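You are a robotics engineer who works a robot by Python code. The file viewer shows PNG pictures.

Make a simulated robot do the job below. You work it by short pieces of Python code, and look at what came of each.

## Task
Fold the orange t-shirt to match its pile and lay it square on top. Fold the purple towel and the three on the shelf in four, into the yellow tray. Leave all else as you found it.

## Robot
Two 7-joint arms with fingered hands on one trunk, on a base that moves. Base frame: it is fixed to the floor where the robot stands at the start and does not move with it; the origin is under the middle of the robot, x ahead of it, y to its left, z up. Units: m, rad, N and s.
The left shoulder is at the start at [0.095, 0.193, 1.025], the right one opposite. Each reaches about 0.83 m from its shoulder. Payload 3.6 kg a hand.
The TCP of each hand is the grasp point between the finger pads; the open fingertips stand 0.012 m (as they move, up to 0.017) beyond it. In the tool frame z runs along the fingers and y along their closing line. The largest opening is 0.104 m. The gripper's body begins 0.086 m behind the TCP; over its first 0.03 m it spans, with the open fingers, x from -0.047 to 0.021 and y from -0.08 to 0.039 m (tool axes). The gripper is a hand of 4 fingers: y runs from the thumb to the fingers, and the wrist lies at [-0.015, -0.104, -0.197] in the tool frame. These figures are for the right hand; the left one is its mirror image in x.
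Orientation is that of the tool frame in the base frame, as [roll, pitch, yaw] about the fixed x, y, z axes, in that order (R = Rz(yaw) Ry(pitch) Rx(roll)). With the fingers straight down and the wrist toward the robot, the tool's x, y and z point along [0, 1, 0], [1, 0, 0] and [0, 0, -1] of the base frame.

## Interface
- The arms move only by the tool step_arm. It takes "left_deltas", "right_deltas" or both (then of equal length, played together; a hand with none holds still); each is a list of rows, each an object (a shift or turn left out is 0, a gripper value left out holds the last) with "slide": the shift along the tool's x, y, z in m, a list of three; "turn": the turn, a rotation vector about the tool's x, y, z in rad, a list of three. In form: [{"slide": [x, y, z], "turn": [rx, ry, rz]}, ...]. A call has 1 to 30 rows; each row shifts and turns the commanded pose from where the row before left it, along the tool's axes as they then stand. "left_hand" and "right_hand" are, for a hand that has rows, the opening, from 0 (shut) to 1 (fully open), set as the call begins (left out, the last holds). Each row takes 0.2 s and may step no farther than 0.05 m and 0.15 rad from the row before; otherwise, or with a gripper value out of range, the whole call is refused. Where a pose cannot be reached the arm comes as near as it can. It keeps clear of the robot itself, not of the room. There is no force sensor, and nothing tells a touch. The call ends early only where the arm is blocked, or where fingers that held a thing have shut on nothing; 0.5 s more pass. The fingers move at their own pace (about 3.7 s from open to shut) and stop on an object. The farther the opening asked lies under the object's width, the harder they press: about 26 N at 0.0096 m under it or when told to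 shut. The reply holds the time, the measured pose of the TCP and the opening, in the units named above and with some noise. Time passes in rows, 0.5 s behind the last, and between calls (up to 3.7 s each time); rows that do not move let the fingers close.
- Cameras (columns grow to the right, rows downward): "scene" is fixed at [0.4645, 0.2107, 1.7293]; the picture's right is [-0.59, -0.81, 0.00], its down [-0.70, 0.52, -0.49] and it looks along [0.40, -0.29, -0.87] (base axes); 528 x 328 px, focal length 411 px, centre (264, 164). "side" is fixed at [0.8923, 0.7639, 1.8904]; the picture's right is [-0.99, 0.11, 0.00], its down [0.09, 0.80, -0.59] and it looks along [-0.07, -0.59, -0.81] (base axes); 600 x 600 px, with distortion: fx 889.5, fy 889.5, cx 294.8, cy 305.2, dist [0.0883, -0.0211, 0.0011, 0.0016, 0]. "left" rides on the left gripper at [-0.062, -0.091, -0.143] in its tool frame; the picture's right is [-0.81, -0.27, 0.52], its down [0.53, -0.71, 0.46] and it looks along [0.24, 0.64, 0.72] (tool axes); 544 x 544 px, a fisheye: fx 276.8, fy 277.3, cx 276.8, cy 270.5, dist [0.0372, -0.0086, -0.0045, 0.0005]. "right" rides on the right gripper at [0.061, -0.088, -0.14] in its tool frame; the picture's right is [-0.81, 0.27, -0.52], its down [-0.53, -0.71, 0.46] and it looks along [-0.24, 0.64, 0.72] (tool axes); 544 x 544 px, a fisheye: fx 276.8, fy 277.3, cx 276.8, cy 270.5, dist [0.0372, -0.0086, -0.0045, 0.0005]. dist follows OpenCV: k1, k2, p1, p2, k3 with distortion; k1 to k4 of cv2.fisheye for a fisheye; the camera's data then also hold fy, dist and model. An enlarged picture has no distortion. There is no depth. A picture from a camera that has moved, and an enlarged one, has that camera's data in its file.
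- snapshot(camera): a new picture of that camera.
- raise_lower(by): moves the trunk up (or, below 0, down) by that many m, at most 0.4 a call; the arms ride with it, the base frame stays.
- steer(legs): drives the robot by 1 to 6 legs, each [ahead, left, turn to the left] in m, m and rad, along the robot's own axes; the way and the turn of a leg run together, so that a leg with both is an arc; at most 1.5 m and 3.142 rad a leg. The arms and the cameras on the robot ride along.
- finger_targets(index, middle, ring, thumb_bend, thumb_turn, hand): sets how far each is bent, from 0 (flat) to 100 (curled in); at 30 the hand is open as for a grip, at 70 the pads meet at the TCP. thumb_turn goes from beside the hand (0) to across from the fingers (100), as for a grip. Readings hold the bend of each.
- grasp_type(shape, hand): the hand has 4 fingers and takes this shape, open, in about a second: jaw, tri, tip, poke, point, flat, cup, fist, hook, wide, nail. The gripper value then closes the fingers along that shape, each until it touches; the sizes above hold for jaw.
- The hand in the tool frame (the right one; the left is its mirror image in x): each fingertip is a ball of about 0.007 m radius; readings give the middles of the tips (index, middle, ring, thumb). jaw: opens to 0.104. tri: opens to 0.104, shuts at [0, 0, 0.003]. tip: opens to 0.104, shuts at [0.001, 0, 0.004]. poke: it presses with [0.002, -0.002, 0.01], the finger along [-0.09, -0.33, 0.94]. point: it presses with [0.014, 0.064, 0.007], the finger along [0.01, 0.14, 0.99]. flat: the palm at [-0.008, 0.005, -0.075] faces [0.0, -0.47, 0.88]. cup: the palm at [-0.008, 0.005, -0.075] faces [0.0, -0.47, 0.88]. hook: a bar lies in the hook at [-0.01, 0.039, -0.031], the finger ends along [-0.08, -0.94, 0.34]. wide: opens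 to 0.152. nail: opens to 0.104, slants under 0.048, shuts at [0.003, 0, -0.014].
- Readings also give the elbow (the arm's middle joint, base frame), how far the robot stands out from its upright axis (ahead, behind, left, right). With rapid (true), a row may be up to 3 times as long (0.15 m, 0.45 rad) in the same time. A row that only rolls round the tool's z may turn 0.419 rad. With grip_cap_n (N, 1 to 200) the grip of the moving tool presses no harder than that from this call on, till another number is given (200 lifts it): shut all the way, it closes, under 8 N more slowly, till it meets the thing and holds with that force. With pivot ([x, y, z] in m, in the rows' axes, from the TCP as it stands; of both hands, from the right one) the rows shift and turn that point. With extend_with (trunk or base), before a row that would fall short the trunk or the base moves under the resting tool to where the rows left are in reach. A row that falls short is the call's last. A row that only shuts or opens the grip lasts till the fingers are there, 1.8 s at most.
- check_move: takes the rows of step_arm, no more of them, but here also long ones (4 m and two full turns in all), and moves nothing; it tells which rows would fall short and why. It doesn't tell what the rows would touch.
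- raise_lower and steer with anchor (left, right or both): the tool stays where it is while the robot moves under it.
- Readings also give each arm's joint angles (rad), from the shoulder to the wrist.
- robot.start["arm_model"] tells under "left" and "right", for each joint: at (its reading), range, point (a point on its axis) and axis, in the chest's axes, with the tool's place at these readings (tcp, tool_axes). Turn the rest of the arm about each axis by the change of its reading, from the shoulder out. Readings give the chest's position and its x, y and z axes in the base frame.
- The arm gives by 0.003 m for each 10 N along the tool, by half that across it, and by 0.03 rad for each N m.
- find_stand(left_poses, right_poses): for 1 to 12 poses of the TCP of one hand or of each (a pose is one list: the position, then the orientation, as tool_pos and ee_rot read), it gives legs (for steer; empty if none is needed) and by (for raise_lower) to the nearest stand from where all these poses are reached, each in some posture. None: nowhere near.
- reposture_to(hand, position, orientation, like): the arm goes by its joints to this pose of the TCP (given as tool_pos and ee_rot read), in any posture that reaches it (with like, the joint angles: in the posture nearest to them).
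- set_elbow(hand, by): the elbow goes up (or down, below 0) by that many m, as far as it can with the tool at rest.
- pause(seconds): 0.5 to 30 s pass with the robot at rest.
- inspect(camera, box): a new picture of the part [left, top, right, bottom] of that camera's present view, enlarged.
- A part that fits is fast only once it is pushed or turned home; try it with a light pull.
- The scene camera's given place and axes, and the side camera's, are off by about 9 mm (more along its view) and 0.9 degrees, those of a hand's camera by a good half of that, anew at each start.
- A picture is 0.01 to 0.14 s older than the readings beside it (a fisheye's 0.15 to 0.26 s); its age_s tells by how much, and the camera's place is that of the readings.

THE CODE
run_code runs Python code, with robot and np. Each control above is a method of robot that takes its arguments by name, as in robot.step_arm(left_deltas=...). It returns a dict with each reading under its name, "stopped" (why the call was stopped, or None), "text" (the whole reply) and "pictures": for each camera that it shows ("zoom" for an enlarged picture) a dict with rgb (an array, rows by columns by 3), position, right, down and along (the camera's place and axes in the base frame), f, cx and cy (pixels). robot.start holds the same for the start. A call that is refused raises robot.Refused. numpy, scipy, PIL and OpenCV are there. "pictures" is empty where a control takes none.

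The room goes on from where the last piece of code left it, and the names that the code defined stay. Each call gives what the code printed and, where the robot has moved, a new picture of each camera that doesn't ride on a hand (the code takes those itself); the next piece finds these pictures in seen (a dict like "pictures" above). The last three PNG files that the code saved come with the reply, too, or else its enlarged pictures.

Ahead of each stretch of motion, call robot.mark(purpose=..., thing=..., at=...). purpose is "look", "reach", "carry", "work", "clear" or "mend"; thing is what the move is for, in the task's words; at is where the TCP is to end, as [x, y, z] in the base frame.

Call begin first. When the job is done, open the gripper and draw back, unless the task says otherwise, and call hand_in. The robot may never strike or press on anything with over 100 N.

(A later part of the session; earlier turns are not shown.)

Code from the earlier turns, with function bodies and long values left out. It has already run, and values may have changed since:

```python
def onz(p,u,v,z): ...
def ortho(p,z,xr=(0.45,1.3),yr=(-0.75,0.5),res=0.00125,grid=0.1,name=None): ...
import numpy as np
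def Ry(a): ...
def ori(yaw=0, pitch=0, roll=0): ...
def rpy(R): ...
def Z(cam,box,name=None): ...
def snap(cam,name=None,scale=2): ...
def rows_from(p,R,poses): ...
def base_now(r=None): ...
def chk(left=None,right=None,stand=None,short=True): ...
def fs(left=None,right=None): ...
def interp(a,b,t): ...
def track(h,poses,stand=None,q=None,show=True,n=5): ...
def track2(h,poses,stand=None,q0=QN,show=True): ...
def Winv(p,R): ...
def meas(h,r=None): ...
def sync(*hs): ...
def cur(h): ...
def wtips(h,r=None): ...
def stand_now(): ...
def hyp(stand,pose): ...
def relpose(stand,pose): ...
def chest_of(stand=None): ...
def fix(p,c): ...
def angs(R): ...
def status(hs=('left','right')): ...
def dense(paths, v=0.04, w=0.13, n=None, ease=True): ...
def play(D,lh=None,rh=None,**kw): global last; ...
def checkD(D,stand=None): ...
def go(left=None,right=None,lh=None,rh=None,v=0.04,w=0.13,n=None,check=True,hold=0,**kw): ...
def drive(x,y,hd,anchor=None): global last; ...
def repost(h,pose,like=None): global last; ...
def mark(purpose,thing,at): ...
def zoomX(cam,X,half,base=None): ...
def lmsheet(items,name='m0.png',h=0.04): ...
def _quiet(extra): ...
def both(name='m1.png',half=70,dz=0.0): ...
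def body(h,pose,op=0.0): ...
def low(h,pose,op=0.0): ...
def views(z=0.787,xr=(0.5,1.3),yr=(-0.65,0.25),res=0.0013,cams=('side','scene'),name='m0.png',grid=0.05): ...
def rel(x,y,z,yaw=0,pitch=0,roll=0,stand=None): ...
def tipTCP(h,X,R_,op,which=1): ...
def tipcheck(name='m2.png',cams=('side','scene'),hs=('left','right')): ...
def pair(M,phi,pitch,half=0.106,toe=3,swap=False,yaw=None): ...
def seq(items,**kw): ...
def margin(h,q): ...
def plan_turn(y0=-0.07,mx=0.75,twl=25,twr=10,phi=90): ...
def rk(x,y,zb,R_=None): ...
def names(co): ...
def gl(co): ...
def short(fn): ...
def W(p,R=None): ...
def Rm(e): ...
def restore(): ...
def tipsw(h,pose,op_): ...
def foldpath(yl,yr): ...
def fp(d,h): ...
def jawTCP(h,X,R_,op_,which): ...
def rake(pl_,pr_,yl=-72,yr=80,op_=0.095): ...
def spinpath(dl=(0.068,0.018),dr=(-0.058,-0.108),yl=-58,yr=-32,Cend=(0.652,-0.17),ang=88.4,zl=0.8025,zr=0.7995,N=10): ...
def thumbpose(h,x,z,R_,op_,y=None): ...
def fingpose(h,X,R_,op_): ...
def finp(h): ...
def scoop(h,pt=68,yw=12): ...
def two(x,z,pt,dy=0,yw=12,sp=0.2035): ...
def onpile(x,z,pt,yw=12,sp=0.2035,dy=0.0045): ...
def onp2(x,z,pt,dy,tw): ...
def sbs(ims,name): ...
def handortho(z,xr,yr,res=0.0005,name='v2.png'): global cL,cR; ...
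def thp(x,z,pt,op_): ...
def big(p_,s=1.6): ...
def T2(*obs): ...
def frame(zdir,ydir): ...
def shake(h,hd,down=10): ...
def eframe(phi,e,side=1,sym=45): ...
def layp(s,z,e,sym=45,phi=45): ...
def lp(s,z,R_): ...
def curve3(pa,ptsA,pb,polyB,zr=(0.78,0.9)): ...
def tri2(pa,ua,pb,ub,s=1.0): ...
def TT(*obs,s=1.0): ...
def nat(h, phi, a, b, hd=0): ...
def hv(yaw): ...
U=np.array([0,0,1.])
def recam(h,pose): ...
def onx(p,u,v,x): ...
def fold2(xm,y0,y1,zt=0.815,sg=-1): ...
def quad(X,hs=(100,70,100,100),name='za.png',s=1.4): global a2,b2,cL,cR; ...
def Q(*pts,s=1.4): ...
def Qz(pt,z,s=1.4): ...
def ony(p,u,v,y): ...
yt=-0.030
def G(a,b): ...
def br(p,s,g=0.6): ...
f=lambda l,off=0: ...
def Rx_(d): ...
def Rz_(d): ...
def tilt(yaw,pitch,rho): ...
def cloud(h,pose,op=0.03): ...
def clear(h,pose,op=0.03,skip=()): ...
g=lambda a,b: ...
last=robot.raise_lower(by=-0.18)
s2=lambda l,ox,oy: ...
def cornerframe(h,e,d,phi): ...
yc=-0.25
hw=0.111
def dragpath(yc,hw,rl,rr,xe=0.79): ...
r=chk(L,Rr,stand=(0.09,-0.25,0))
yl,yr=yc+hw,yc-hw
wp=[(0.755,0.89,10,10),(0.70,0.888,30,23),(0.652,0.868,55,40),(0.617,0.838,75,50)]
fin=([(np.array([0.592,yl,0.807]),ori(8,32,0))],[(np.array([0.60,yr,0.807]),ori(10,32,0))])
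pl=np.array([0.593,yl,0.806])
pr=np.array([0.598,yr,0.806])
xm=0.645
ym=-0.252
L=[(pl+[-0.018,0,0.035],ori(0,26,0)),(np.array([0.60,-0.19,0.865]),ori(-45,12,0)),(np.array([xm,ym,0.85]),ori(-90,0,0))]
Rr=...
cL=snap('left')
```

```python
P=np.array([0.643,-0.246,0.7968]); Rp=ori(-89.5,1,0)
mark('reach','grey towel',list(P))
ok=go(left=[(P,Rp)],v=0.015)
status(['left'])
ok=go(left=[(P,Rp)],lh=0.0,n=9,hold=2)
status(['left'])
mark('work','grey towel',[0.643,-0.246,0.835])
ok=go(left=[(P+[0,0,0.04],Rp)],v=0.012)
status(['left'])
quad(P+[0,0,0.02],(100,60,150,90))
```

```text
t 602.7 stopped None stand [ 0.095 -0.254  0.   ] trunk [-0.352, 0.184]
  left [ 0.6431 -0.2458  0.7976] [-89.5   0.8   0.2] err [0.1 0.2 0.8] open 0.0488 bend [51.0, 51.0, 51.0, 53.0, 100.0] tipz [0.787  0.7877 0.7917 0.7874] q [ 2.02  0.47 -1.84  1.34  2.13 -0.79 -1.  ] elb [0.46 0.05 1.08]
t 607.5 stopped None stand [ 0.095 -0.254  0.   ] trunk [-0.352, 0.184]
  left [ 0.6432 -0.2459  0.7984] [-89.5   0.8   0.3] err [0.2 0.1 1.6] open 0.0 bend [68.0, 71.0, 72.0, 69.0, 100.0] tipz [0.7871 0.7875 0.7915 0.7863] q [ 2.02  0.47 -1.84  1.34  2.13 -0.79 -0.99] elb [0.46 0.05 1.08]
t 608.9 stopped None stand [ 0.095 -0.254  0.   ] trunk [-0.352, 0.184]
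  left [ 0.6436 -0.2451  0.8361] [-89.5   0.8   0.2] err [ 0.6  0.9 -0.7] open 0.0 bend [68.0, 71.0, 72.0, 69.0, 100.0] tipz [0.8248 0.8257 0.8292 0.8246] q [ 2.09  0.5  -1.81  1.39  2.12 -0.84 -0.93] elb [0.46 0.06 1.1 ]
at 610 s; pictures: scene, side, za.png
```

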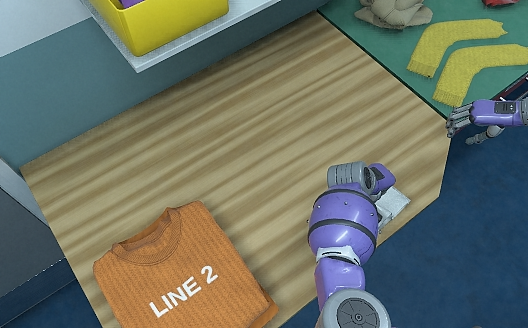

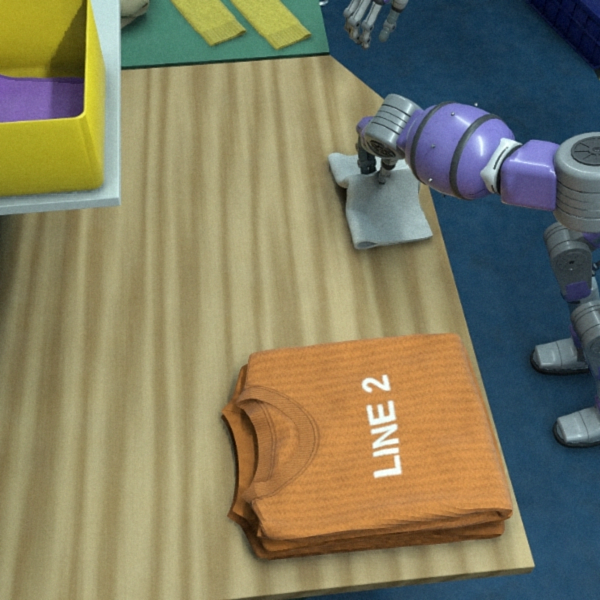

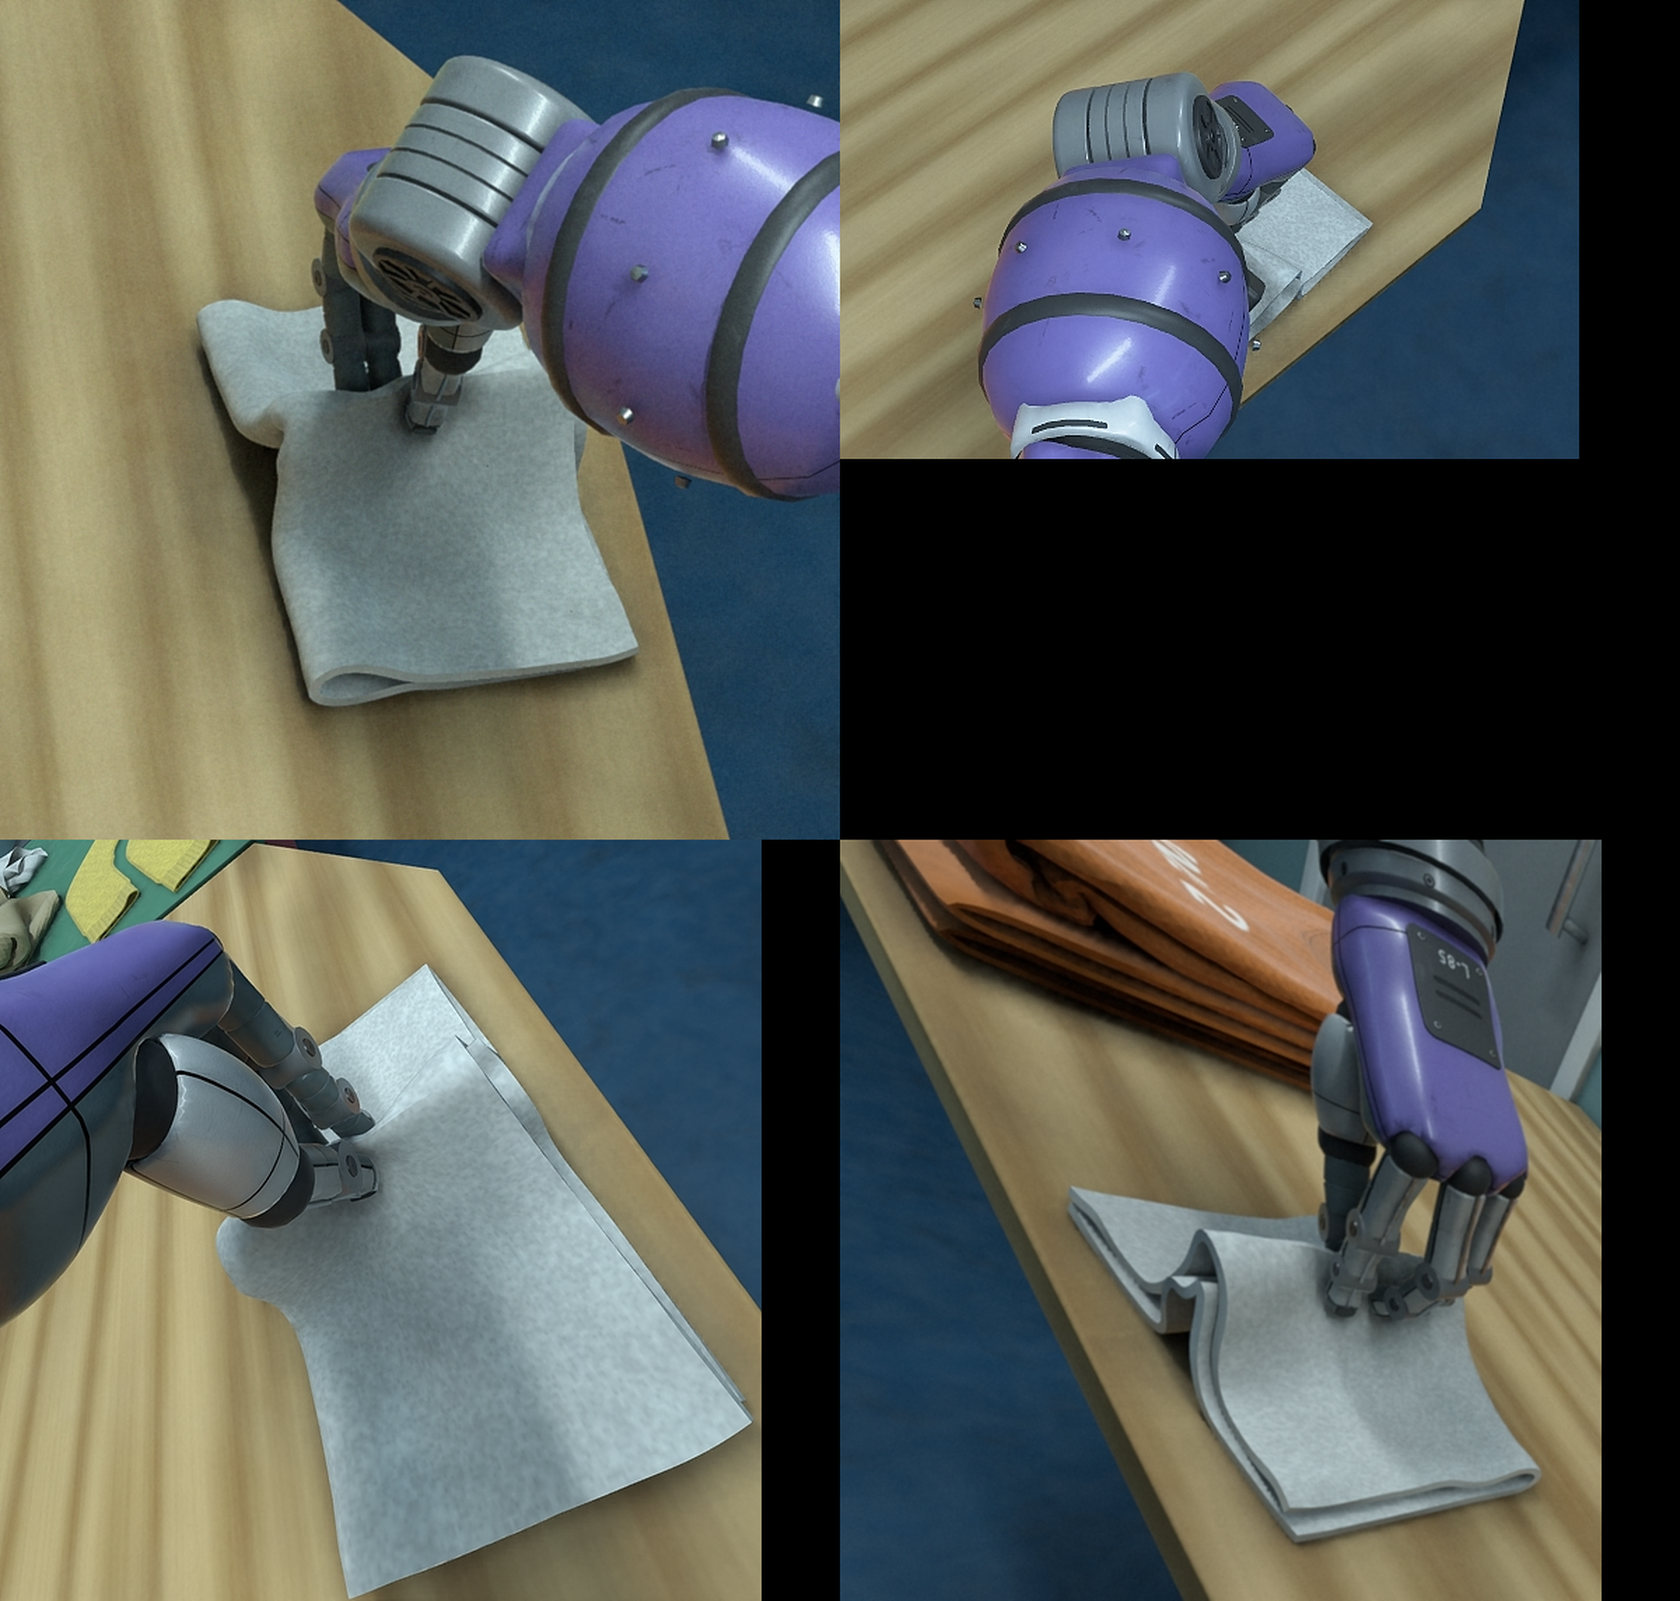

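```python
X=np.array([0.59,-0.246,0.82])
zr=zoomX('right',X,40); zl=zoomX('left',X,60); z1=zoomX('side',np.array([0.69,-0.246,0.81]),40)
sbs([big(zr,1.3),big(zl,1.3),big(z1,1.1)],'za.png')
```

```text
at 610 s; pictures: none, as the robot has not moved
```

```python
import os
print(os.getcwd(), [None if z is None else z['rgb'].shape for z in (zr,zl,z1)])
sbs([big(zr,1.3),big(zl,1.3),big(z1,1.1)],'zc.png')
print(sorted(os.listdir('.'))[-12:])
```

```text
/workdir/runs/start0 [(544, 544, 3), (544, 544, 3), (600, 600, 3)]
['s1.png', 's2.png', 'scene.png', 'side.png', 'v.png', 'v2.png', 'z1.png', 'z2.png', 'z3.png', 'za.png', 'zb.png', 'zc.png']
at 610 s; pictures: none, as the robot has not moved
```

View /workdir/runs/start0/zc.png

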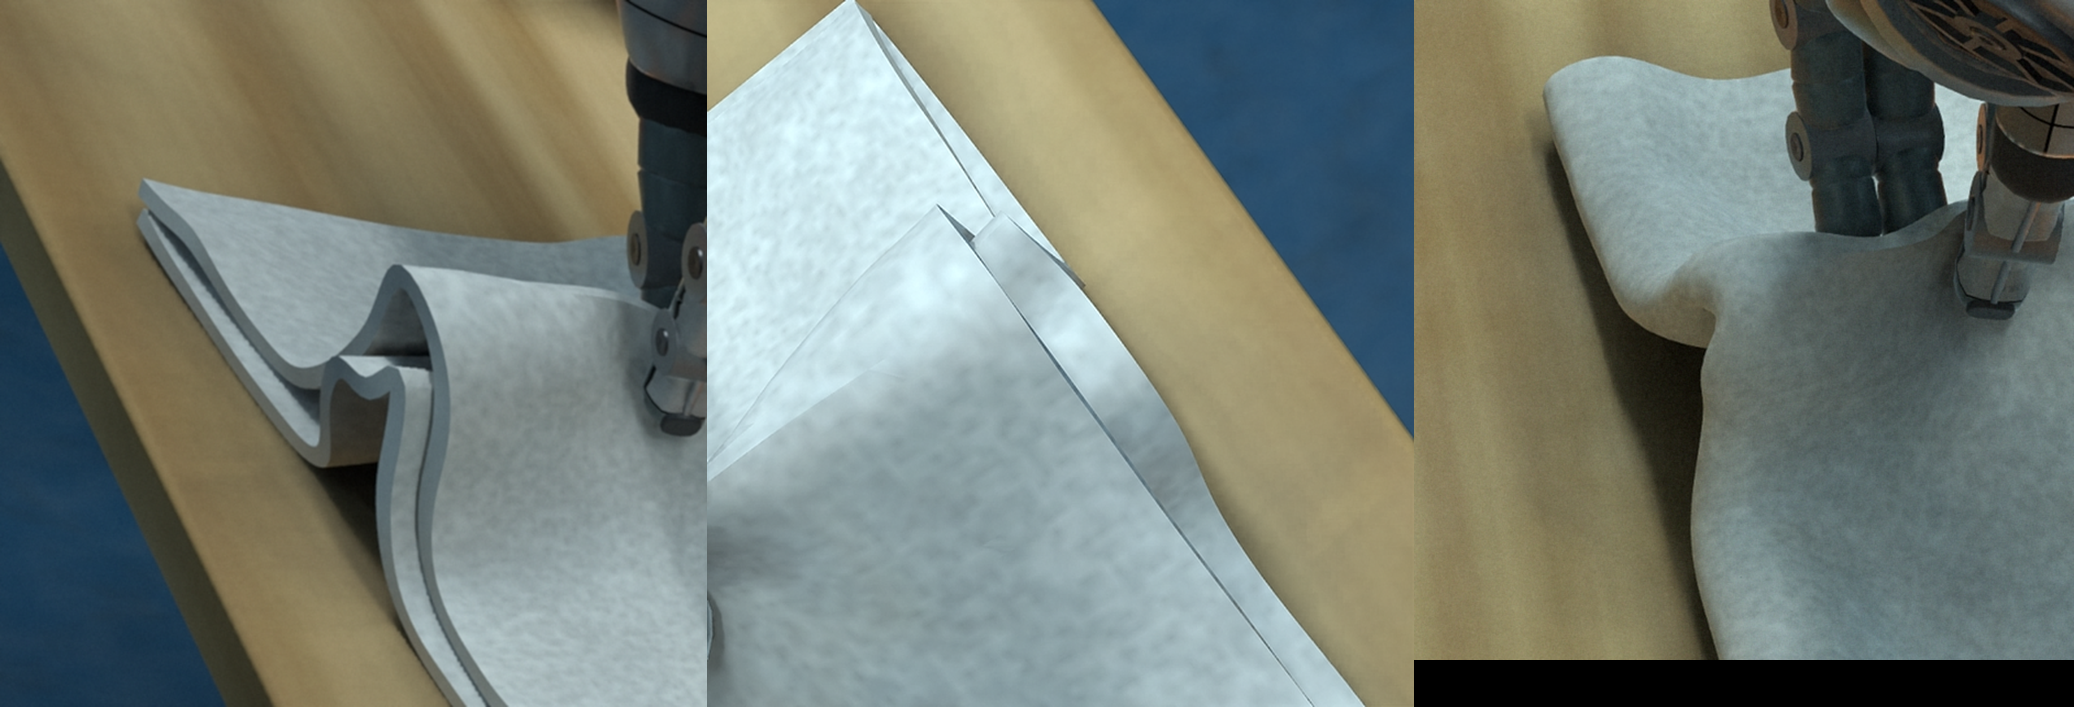

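```python
mark('work','grey towel',[0.65,-0.246,0.95])
ok=go(left=[(np.array([0.645,-0.246,0.89]),Rp),(np.array([0.65,-0.246,0.95]),ori(-80,3,0))],v=0.015)
status(['left'])
quad(np.array([0.65,-0.246,0.89]),(100,60,120,110))
```

```text
t 612.6 stopped None stand [ 0.095 -0.254  0.   ] trunk [-0.352, 0.184]
  left [ 0.6502 -0.2458  0.9498] [-80.2   2.8   0.1] err [ 0.2  0.2 -0.2] open 0.0 bend [67.0, 71.0, 72.0, 69.0, 100.0] tipz [0.9387 0.9395 0.9429 0.9382] q [ 2.33  0.56 -1.82  1.5   2.16 -0.86 -0.66] elb [0.45 0.08 1.17]
at 613 s; pictures: scene, side, za.png
```

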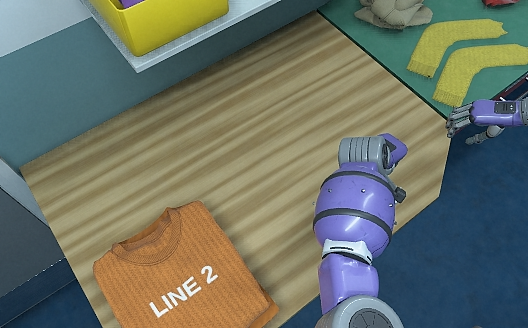

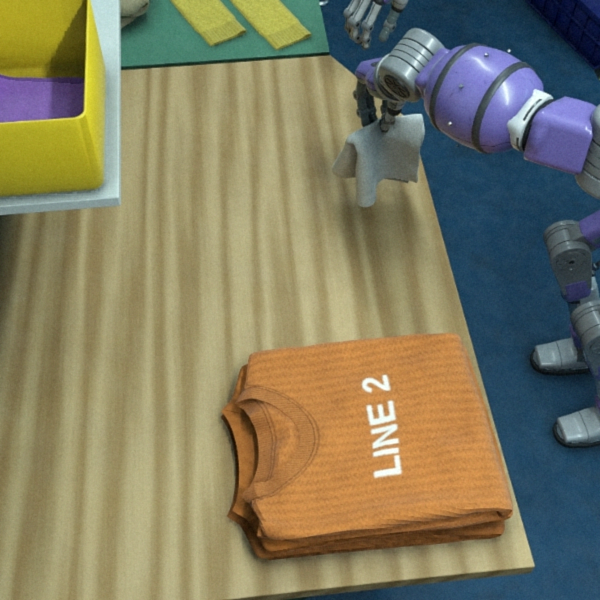

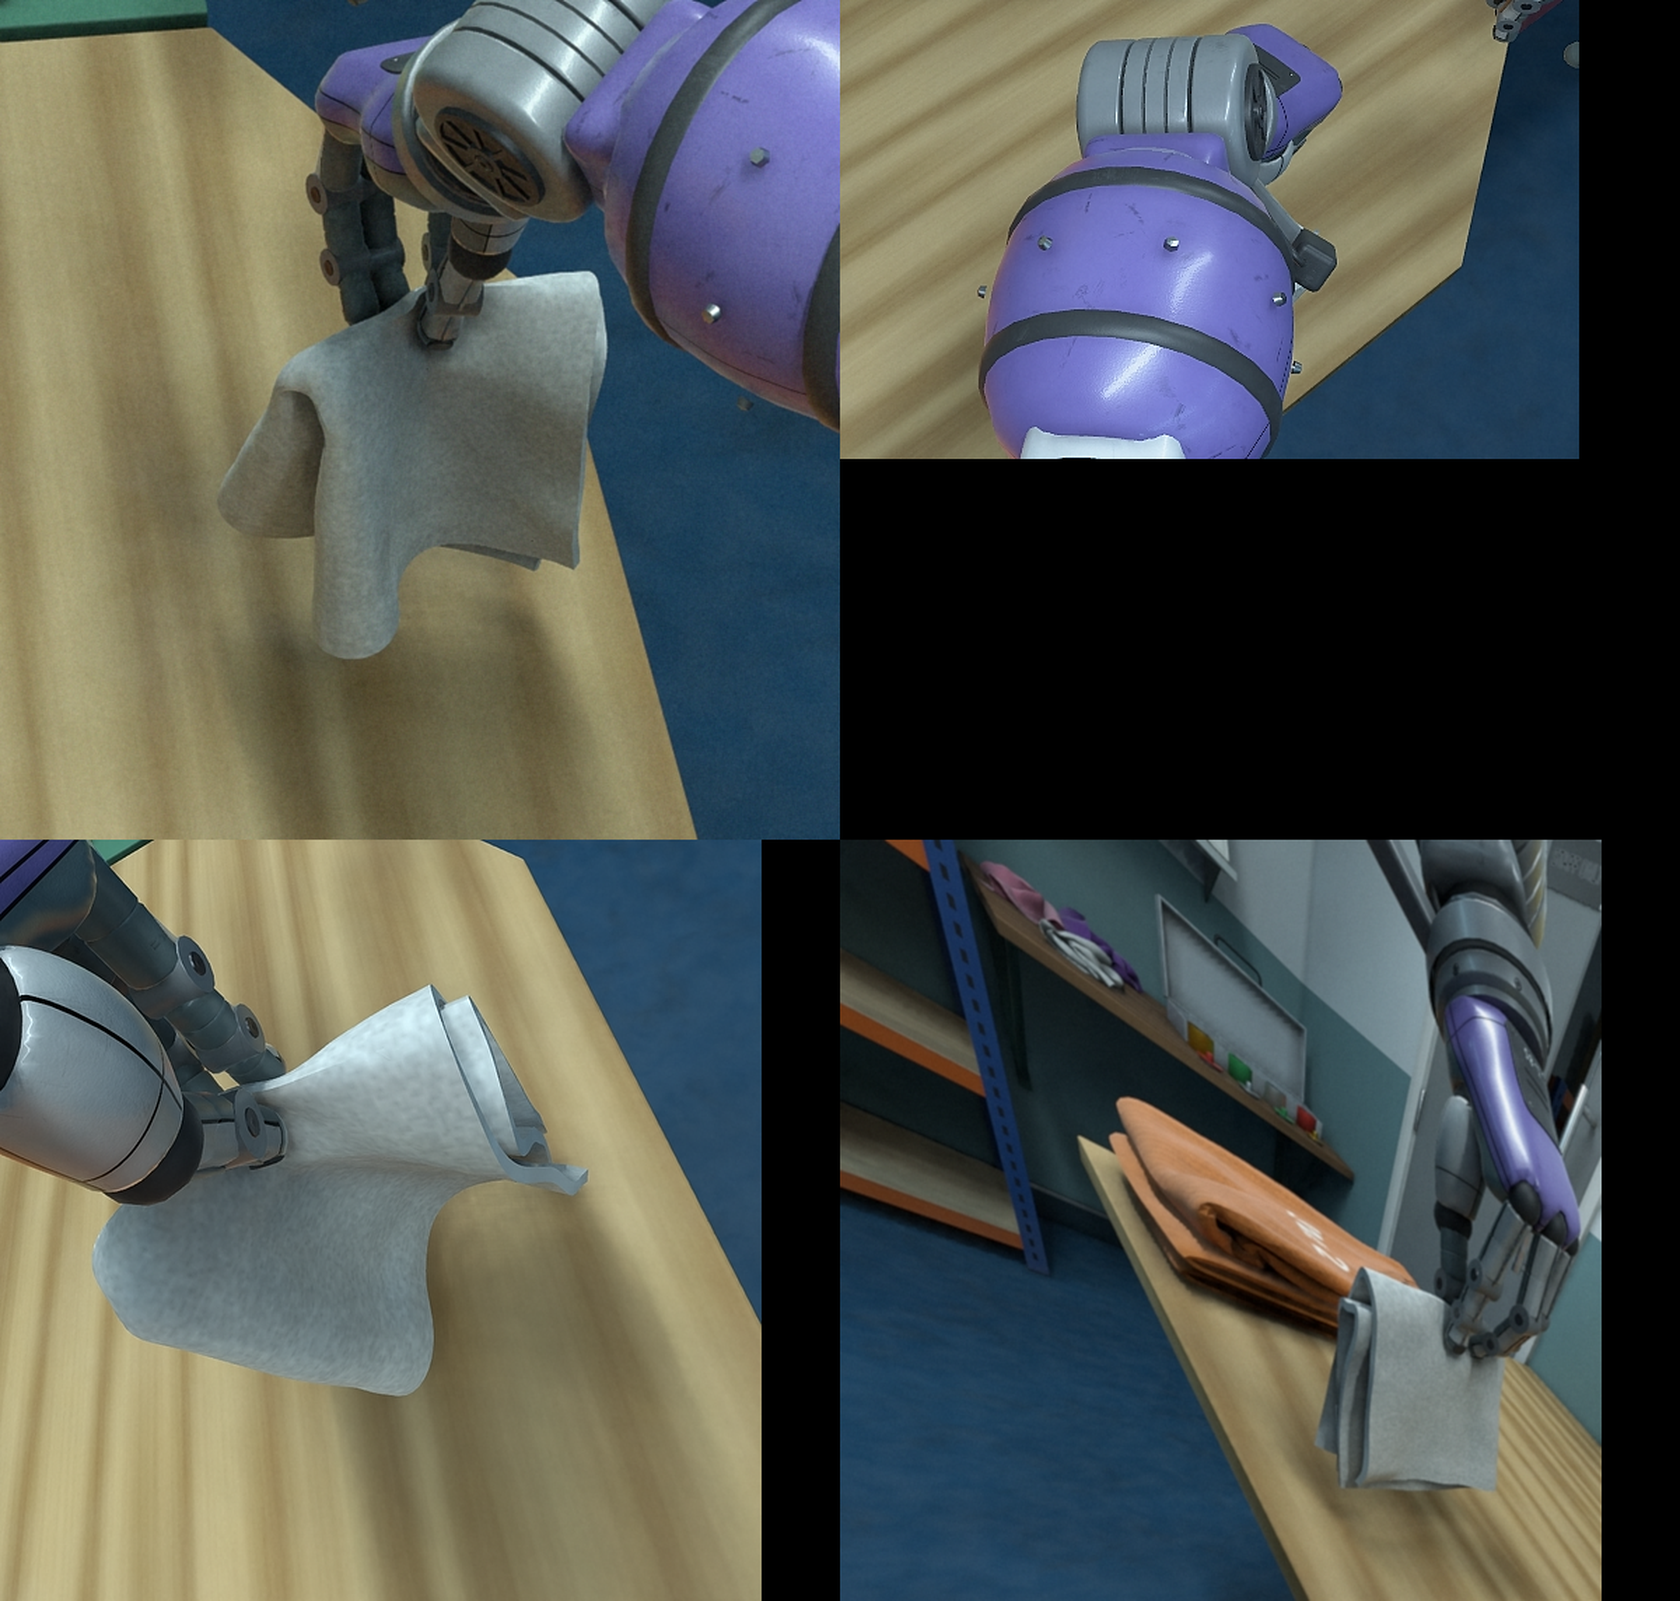

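```python
def to_tray(rpose):
    global last
    mark('carry',THING,[0.93,yt,1.347])
    last=robot.raise_lower(by=0.18); sync('left'); sync('right')
    sx,sy,_=stand_now(); dv=np.array([0.483-sx,-0.227-sy,0])
    pl,Rl=cur('left'); pr,Rr0=cur('right')
    e1=np.array([0.93,yt,1.347])-dv; e2=rpose[0]-dv
    L=[((pl+e1)/2+[0.02,0,0.02],ori(angs(Rl)[0]/2,4,0)),(e1,ori(0,1,0))]
    Rr=[((pr+e2)/2,ori(22,15,0)),(e2,rpose[1])]
    ok=go(left=L,right=Rr,v=0.035)
    if ok: drive(0.483,-0.227,0)
    status(); return ok
THING='grey towel'; yt=-0.030
print(stand_now())
ok=to_tray((np.array([0.93,-0.62,1.337]),ori(10,15,0)))
cL=snap('left','l.png'); cR=snap('right','r.png')
```

```text
[ 0.095  -0.2544  0.    ]
t 621.9 stopped None stand [ 0.473 -0.231 -0.516] trunk [-0.532, 0.004]
  left [ 0.9195 -0.0354  1.3489] [-0.1  1.  -0. ] err [0. 0. 0.] open 0.0 bend [70.0, 70.0, 72.0, 70.0, 100.0] tipz [1.3374 1.3363 1.3419 1.3381] q [ 1.93  0.86 -1.05  1.85  1.34 -1.81  0.89] elb [0.69 0.18 1.37]
  right [ 0.9167 -0.6245  1.3383] [ 9.6 15.   0.2] err [0. 0. 0.] open 0.0358 bend [57.0, 57.0, 57.0, 56.0, 100.0] tipz [1.333 1.335 1.338 1.322] q [ 1.4   1.35 -0.54  1.77  1.47 -1.41  0.19] elb [ 0.56 -0.72  1.31]
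at 623 s; pictures: scene, side, l.png, r.png
```

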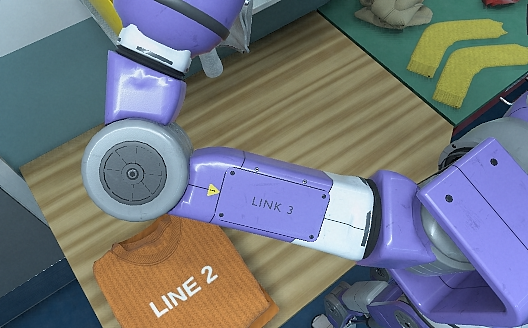

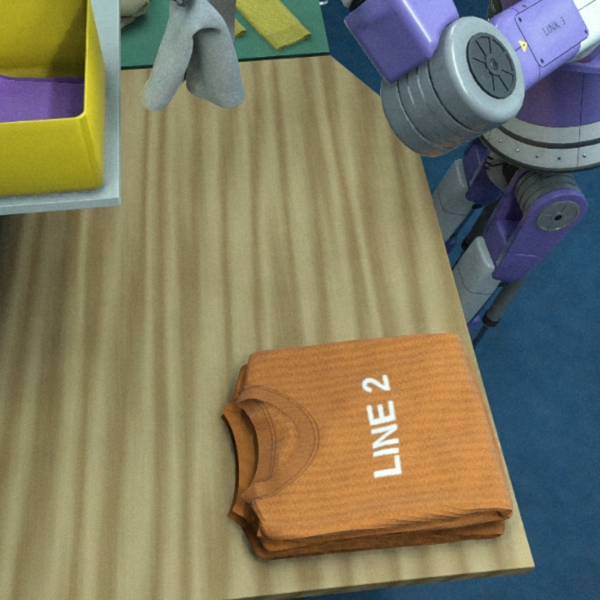

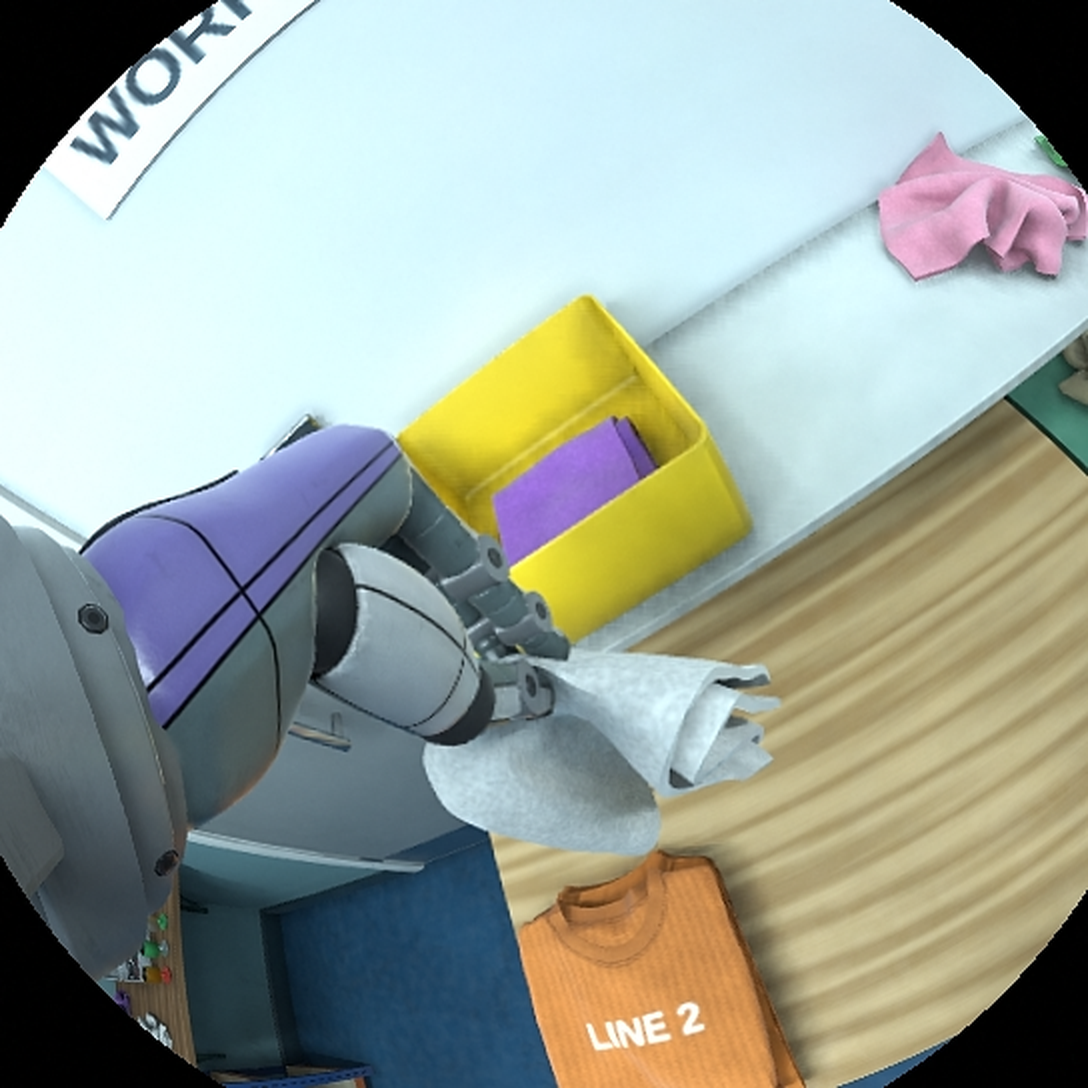

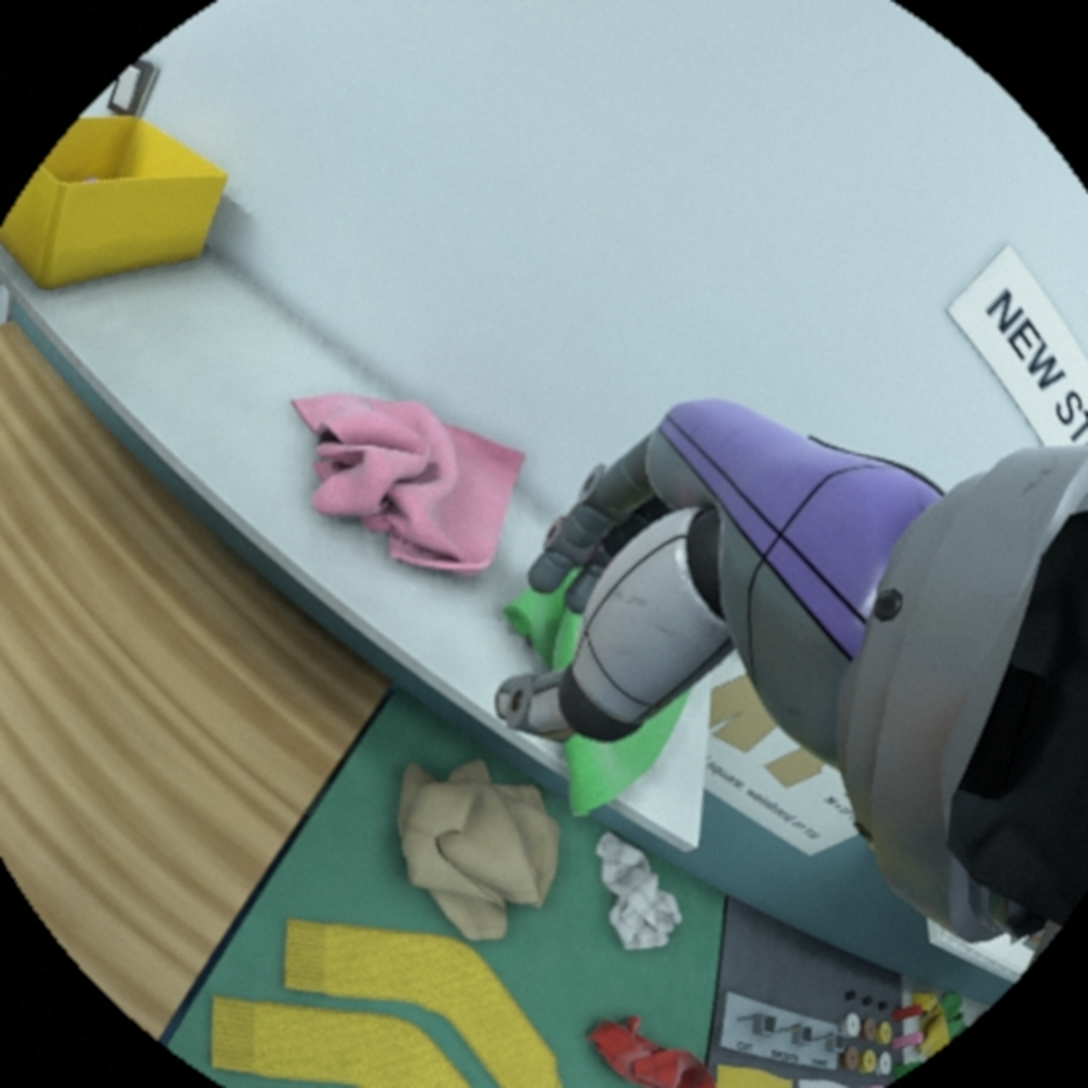

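```python
hL,hR=cL,cR
print('FR',TT((hL,(706,427)),(hR,(63,183)),s=2)); print('BR',TT((hL,(587,294)),(hR,(227,175)),s=2))
print('FR plane',onz(hL,706/2,427/2,1.277),'BR',onz(hL,587/2,294/2,1.277))
pL2=zoomX('left',np.array([1.17,-0.50,1.19]),55); pR2=zoomX('right',np.array([1.17,-0.52,1.19]),70)
sbs([big(pL2,1.6),big(pR2,1.6)],'za.png')
def laypath(dz,dp=0):
    return [(np.array([x,yt,z]),ori(0,p+dp,0)) for x,z,p in [(1.00,1.35,-5),(1.052,1.327,-11),(1.088,1.288,-11),(1.108,1.255+dz*0.6,-9),(1.13,1.223+dz,-6),(1.156,1.207+dz,-2),(1.163,1.202+dz,1)]]
LP=laypath(0.02)
print(chk(LP,None)); track2('left',LP)
for p in LP: print({k:(float(v[0]),v[1]) for k,v in clear('left',p,0.0,skip=('tray',)).items()})
```

```text
FR (array([ 1.029 , -0.1361,  1.2782]), array([1.9, 1.9]))
BR (array([ 1.2274, -0.1342,  1.2766]), array([0.3, 0.3]))
FR plane [ 1.0328649  -0.13665839  1.277     ] BR [ 1.22722167 -0.13424815  1.277     ]
every row is in reach
left [ 1.   -0.03  1.35] err 0.000 [ 2.05  0.69 -1.29  1.38  1.38 -1.68  0.66] elbow [0.72 0.14 1.4 ] wrist [ 0.91 -0.01  1.56]
left [ 1.05 -0.03  1.33] err 0.000 [ 2.01  0.5  -1.3   0.97  1.35 -1.66  0.45] elbow [0.75 0.08 1.4 ] wrist [ 0.99 -0.01  1.54]
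left [ 1.09 -0.03  1.29] err 0.000 [ 1.93  0.4  -1.25  0.78  1.26 -1.58  0.35] elbow [0.77 0.06 1.38] wrist [ 1.02 -0.01  1.5 ]
left [ 1.11 -0.03  1.27] err 0.000 [ 1.87  0.37 -1.18  0.72  1.17 -1.52  0.31] elbow [0.77 0.05 1.37] wrist [ 1.04 -0.01  1.48]
left [ 1.13 -0.03  1.24] err 0.000 [ 1.81  0.34 -1.12  0.68  1.09 -1.43  0.28] elbow [0.78 0.04 1.35] wrist [ 1.05 -0.01  1.45]
left [ 1.16 -0.03  1.23] err 0.000 [ 1.77  0.29 -1.06  0.58  1.01 -1.31  0.23] elbow [0.78 0.02 1.34] wrist [ 1.06 -0.01  1.43]
left [ 1.16 -0.03  1.22] err 0.000 [ 1.73  0.32 -1.02  0.66  0.95 -1.28  0.27] elbow [0.78 0.03 1.33] wrist [ 1.06 -0.01  1.42]
{}
{}
{}
{}
{}
{'shelf': (0.047, 'index')}
{'shelf': (0.042, 'index')}
at 624 s; pictures: scene, side, za.png
```

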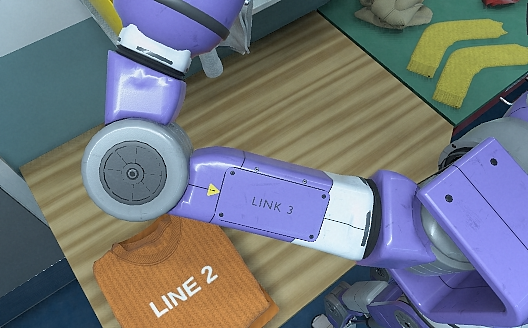

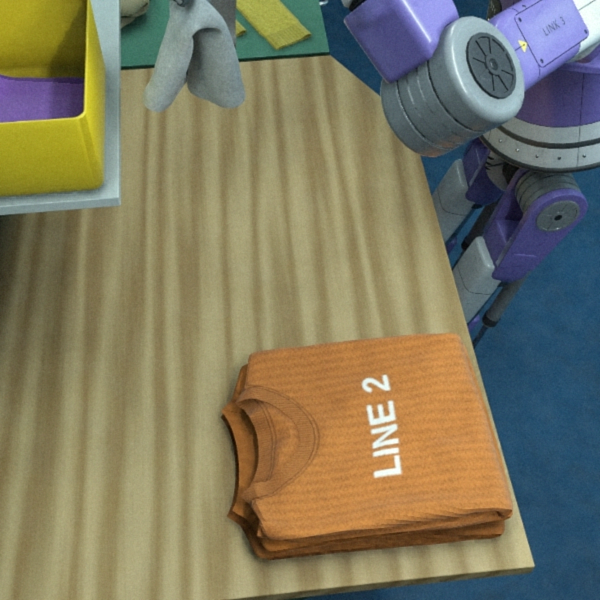

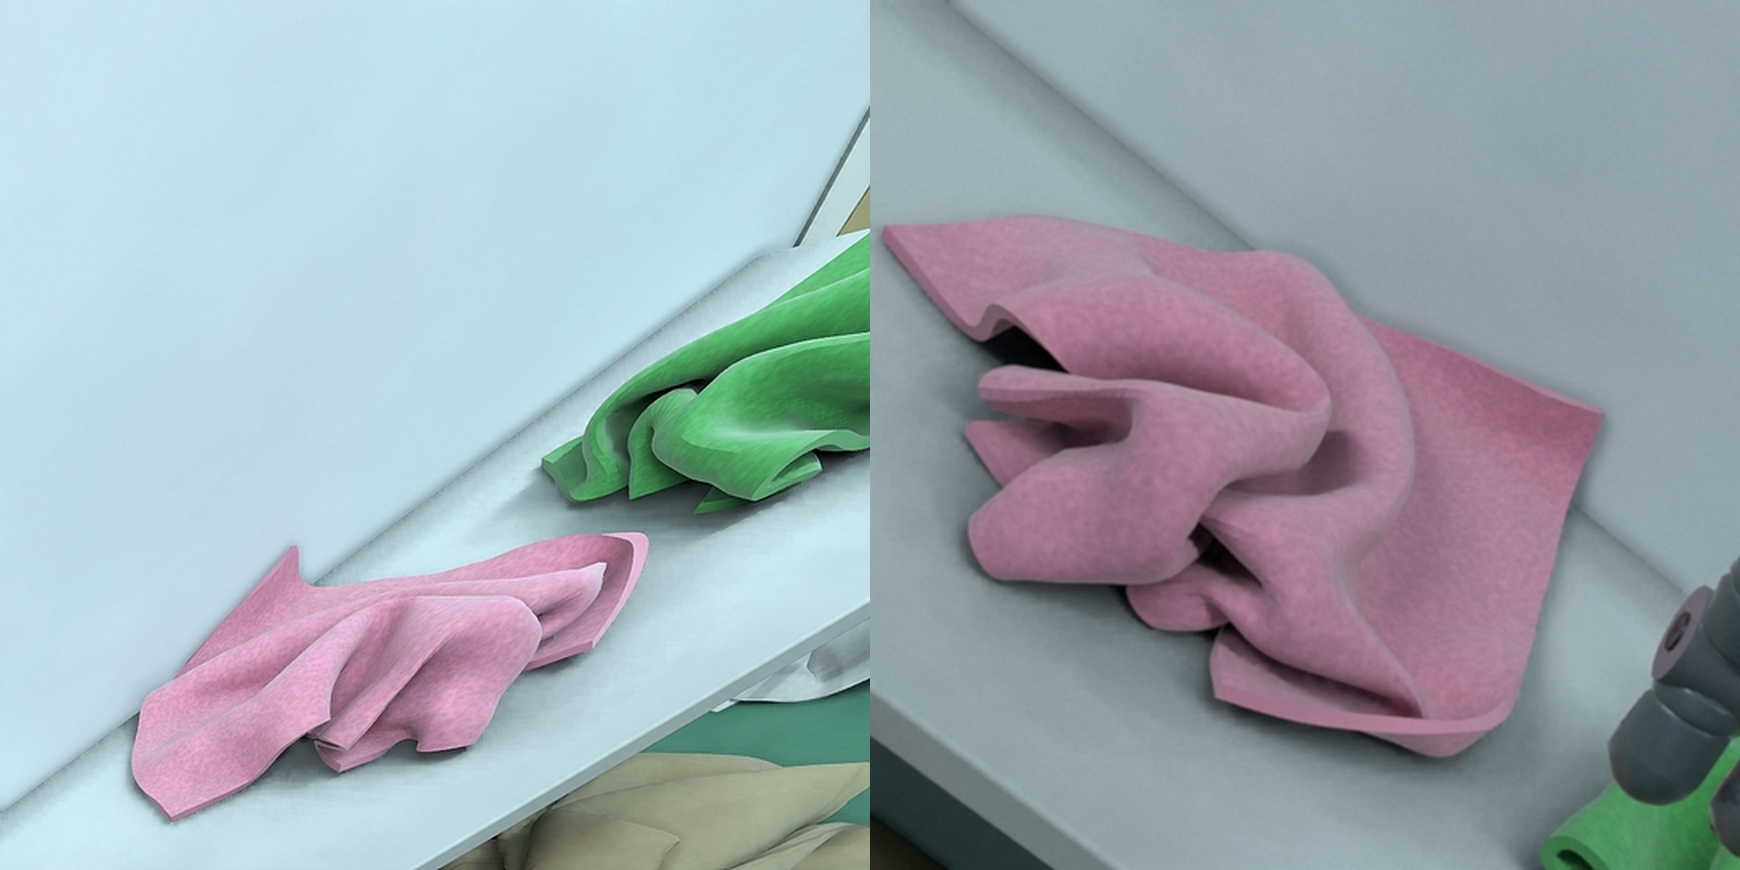

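```python
yt=-0.034
LP=[(p+[0.002,0,0],R_) for p,R_ in laypath(0.02)]
mark('carry','grey towel',list(LP[-1][0]))
ok=go(left=LP[:3],v=0.02)
status(['left'])
quad(np.array([1.05,-0.03,1.27]),(130,90,150,60))
```

```text
t 627.1 stopped None stand [ 0.473 -0.231 -0.516] trunk [-0.532, 0.004]
  left [ 1.089  -0.0344  1.2887] [ -0.1 -11.1  -0. ] err [-1.  -0.4  0.7] open 0.0 bend [70.0, 70.0, 72.0, 70.0, 100.0] tipz [1.2778 1.2749 1.2816 1.28  ] q [ 1.91  0.37 -1.17  0.75  1.19 -1.6   0.33] elb [0.77 0.05 1.38]
at 627 s; pictures: scene, side, za.png
```

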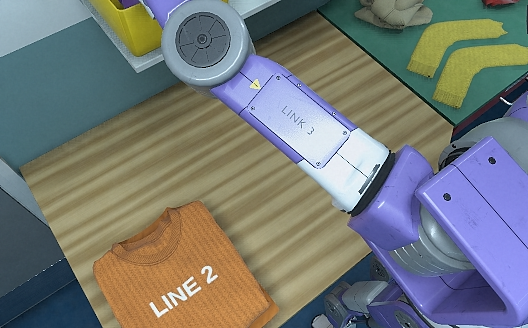

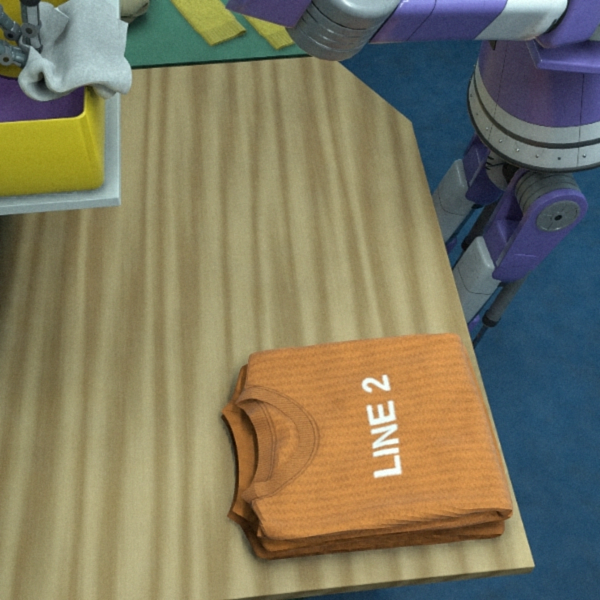

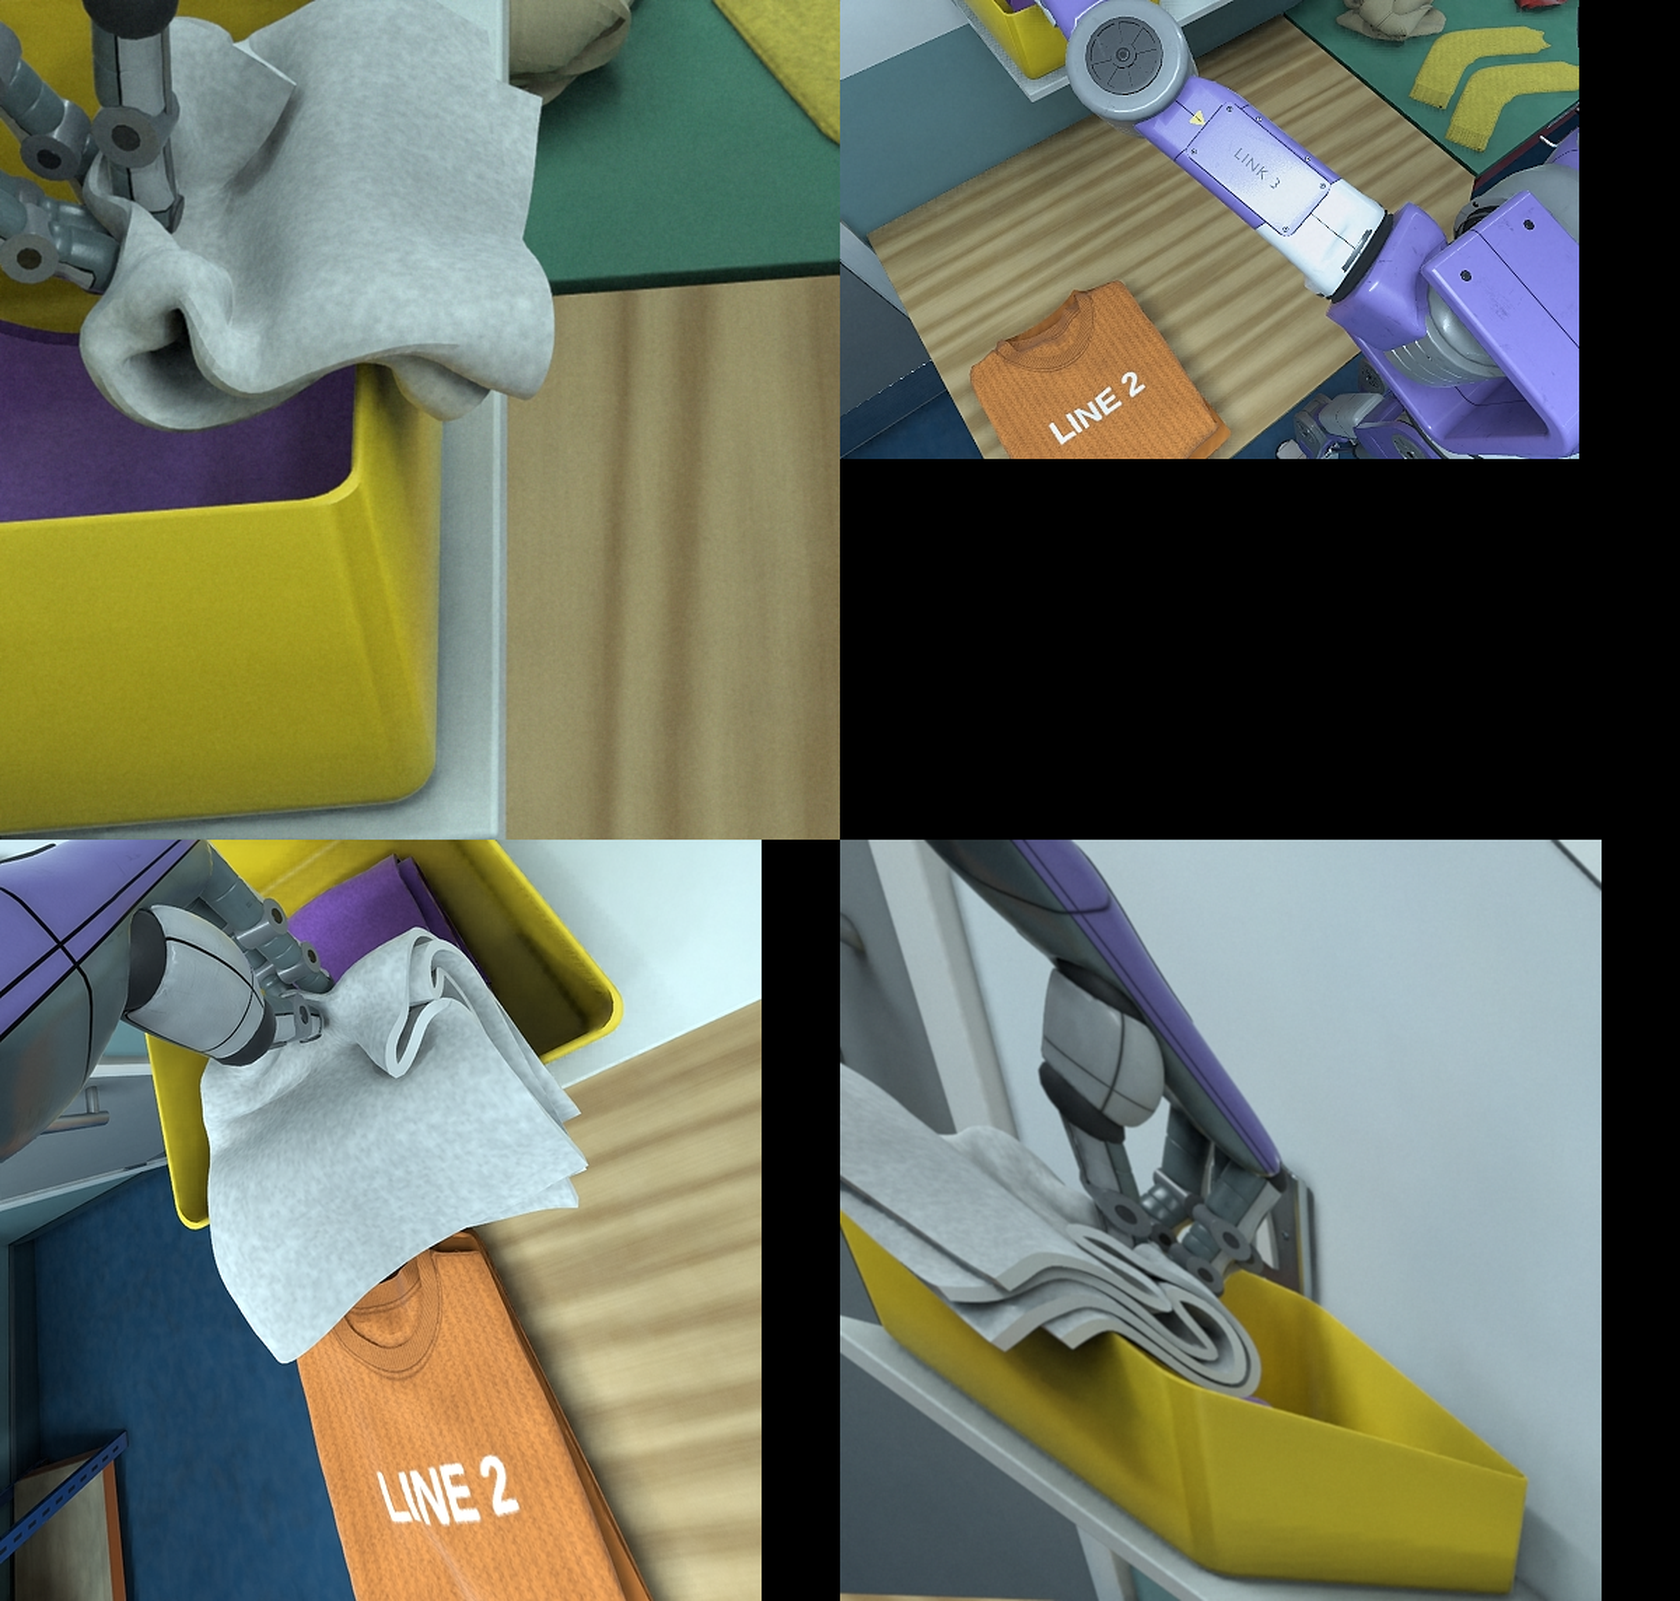

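```python
LP2=[(np.array([x,yt,z]),ori(0,p,0)) for x,z,p in [(1.115,1.263,-10),(1.14,1.24,-7),(1.163,1.228,-2)]]
print(chk(LP2,None))
ok=go(left=LP2,v=0.014)
status(['left'])
quad(np.array([1.10,-0.03,1.21]),(130,90,150,50))
```

```text
every row is in reach
t 629.4 stopped None stand [ 0.473 -0.231 -0.516] trunk [-0.532, 0.004]
  left [ 1.1617 -0.0339  1.2286] [-0.1 -2.   0.1] err [-1.3  0.1  0.6] open 0.0 bend [70.0, 70.0, 72.0, 70.0, 100.0] tipz [1.2172 1.2157 1.2216 1.2183] q [ 1.83  0.23 -1.16  0.44  1.11 -1.25  0.18] elb [0.78 0.   1.36]
at 629 s; pictures: scene, side, za.png
```

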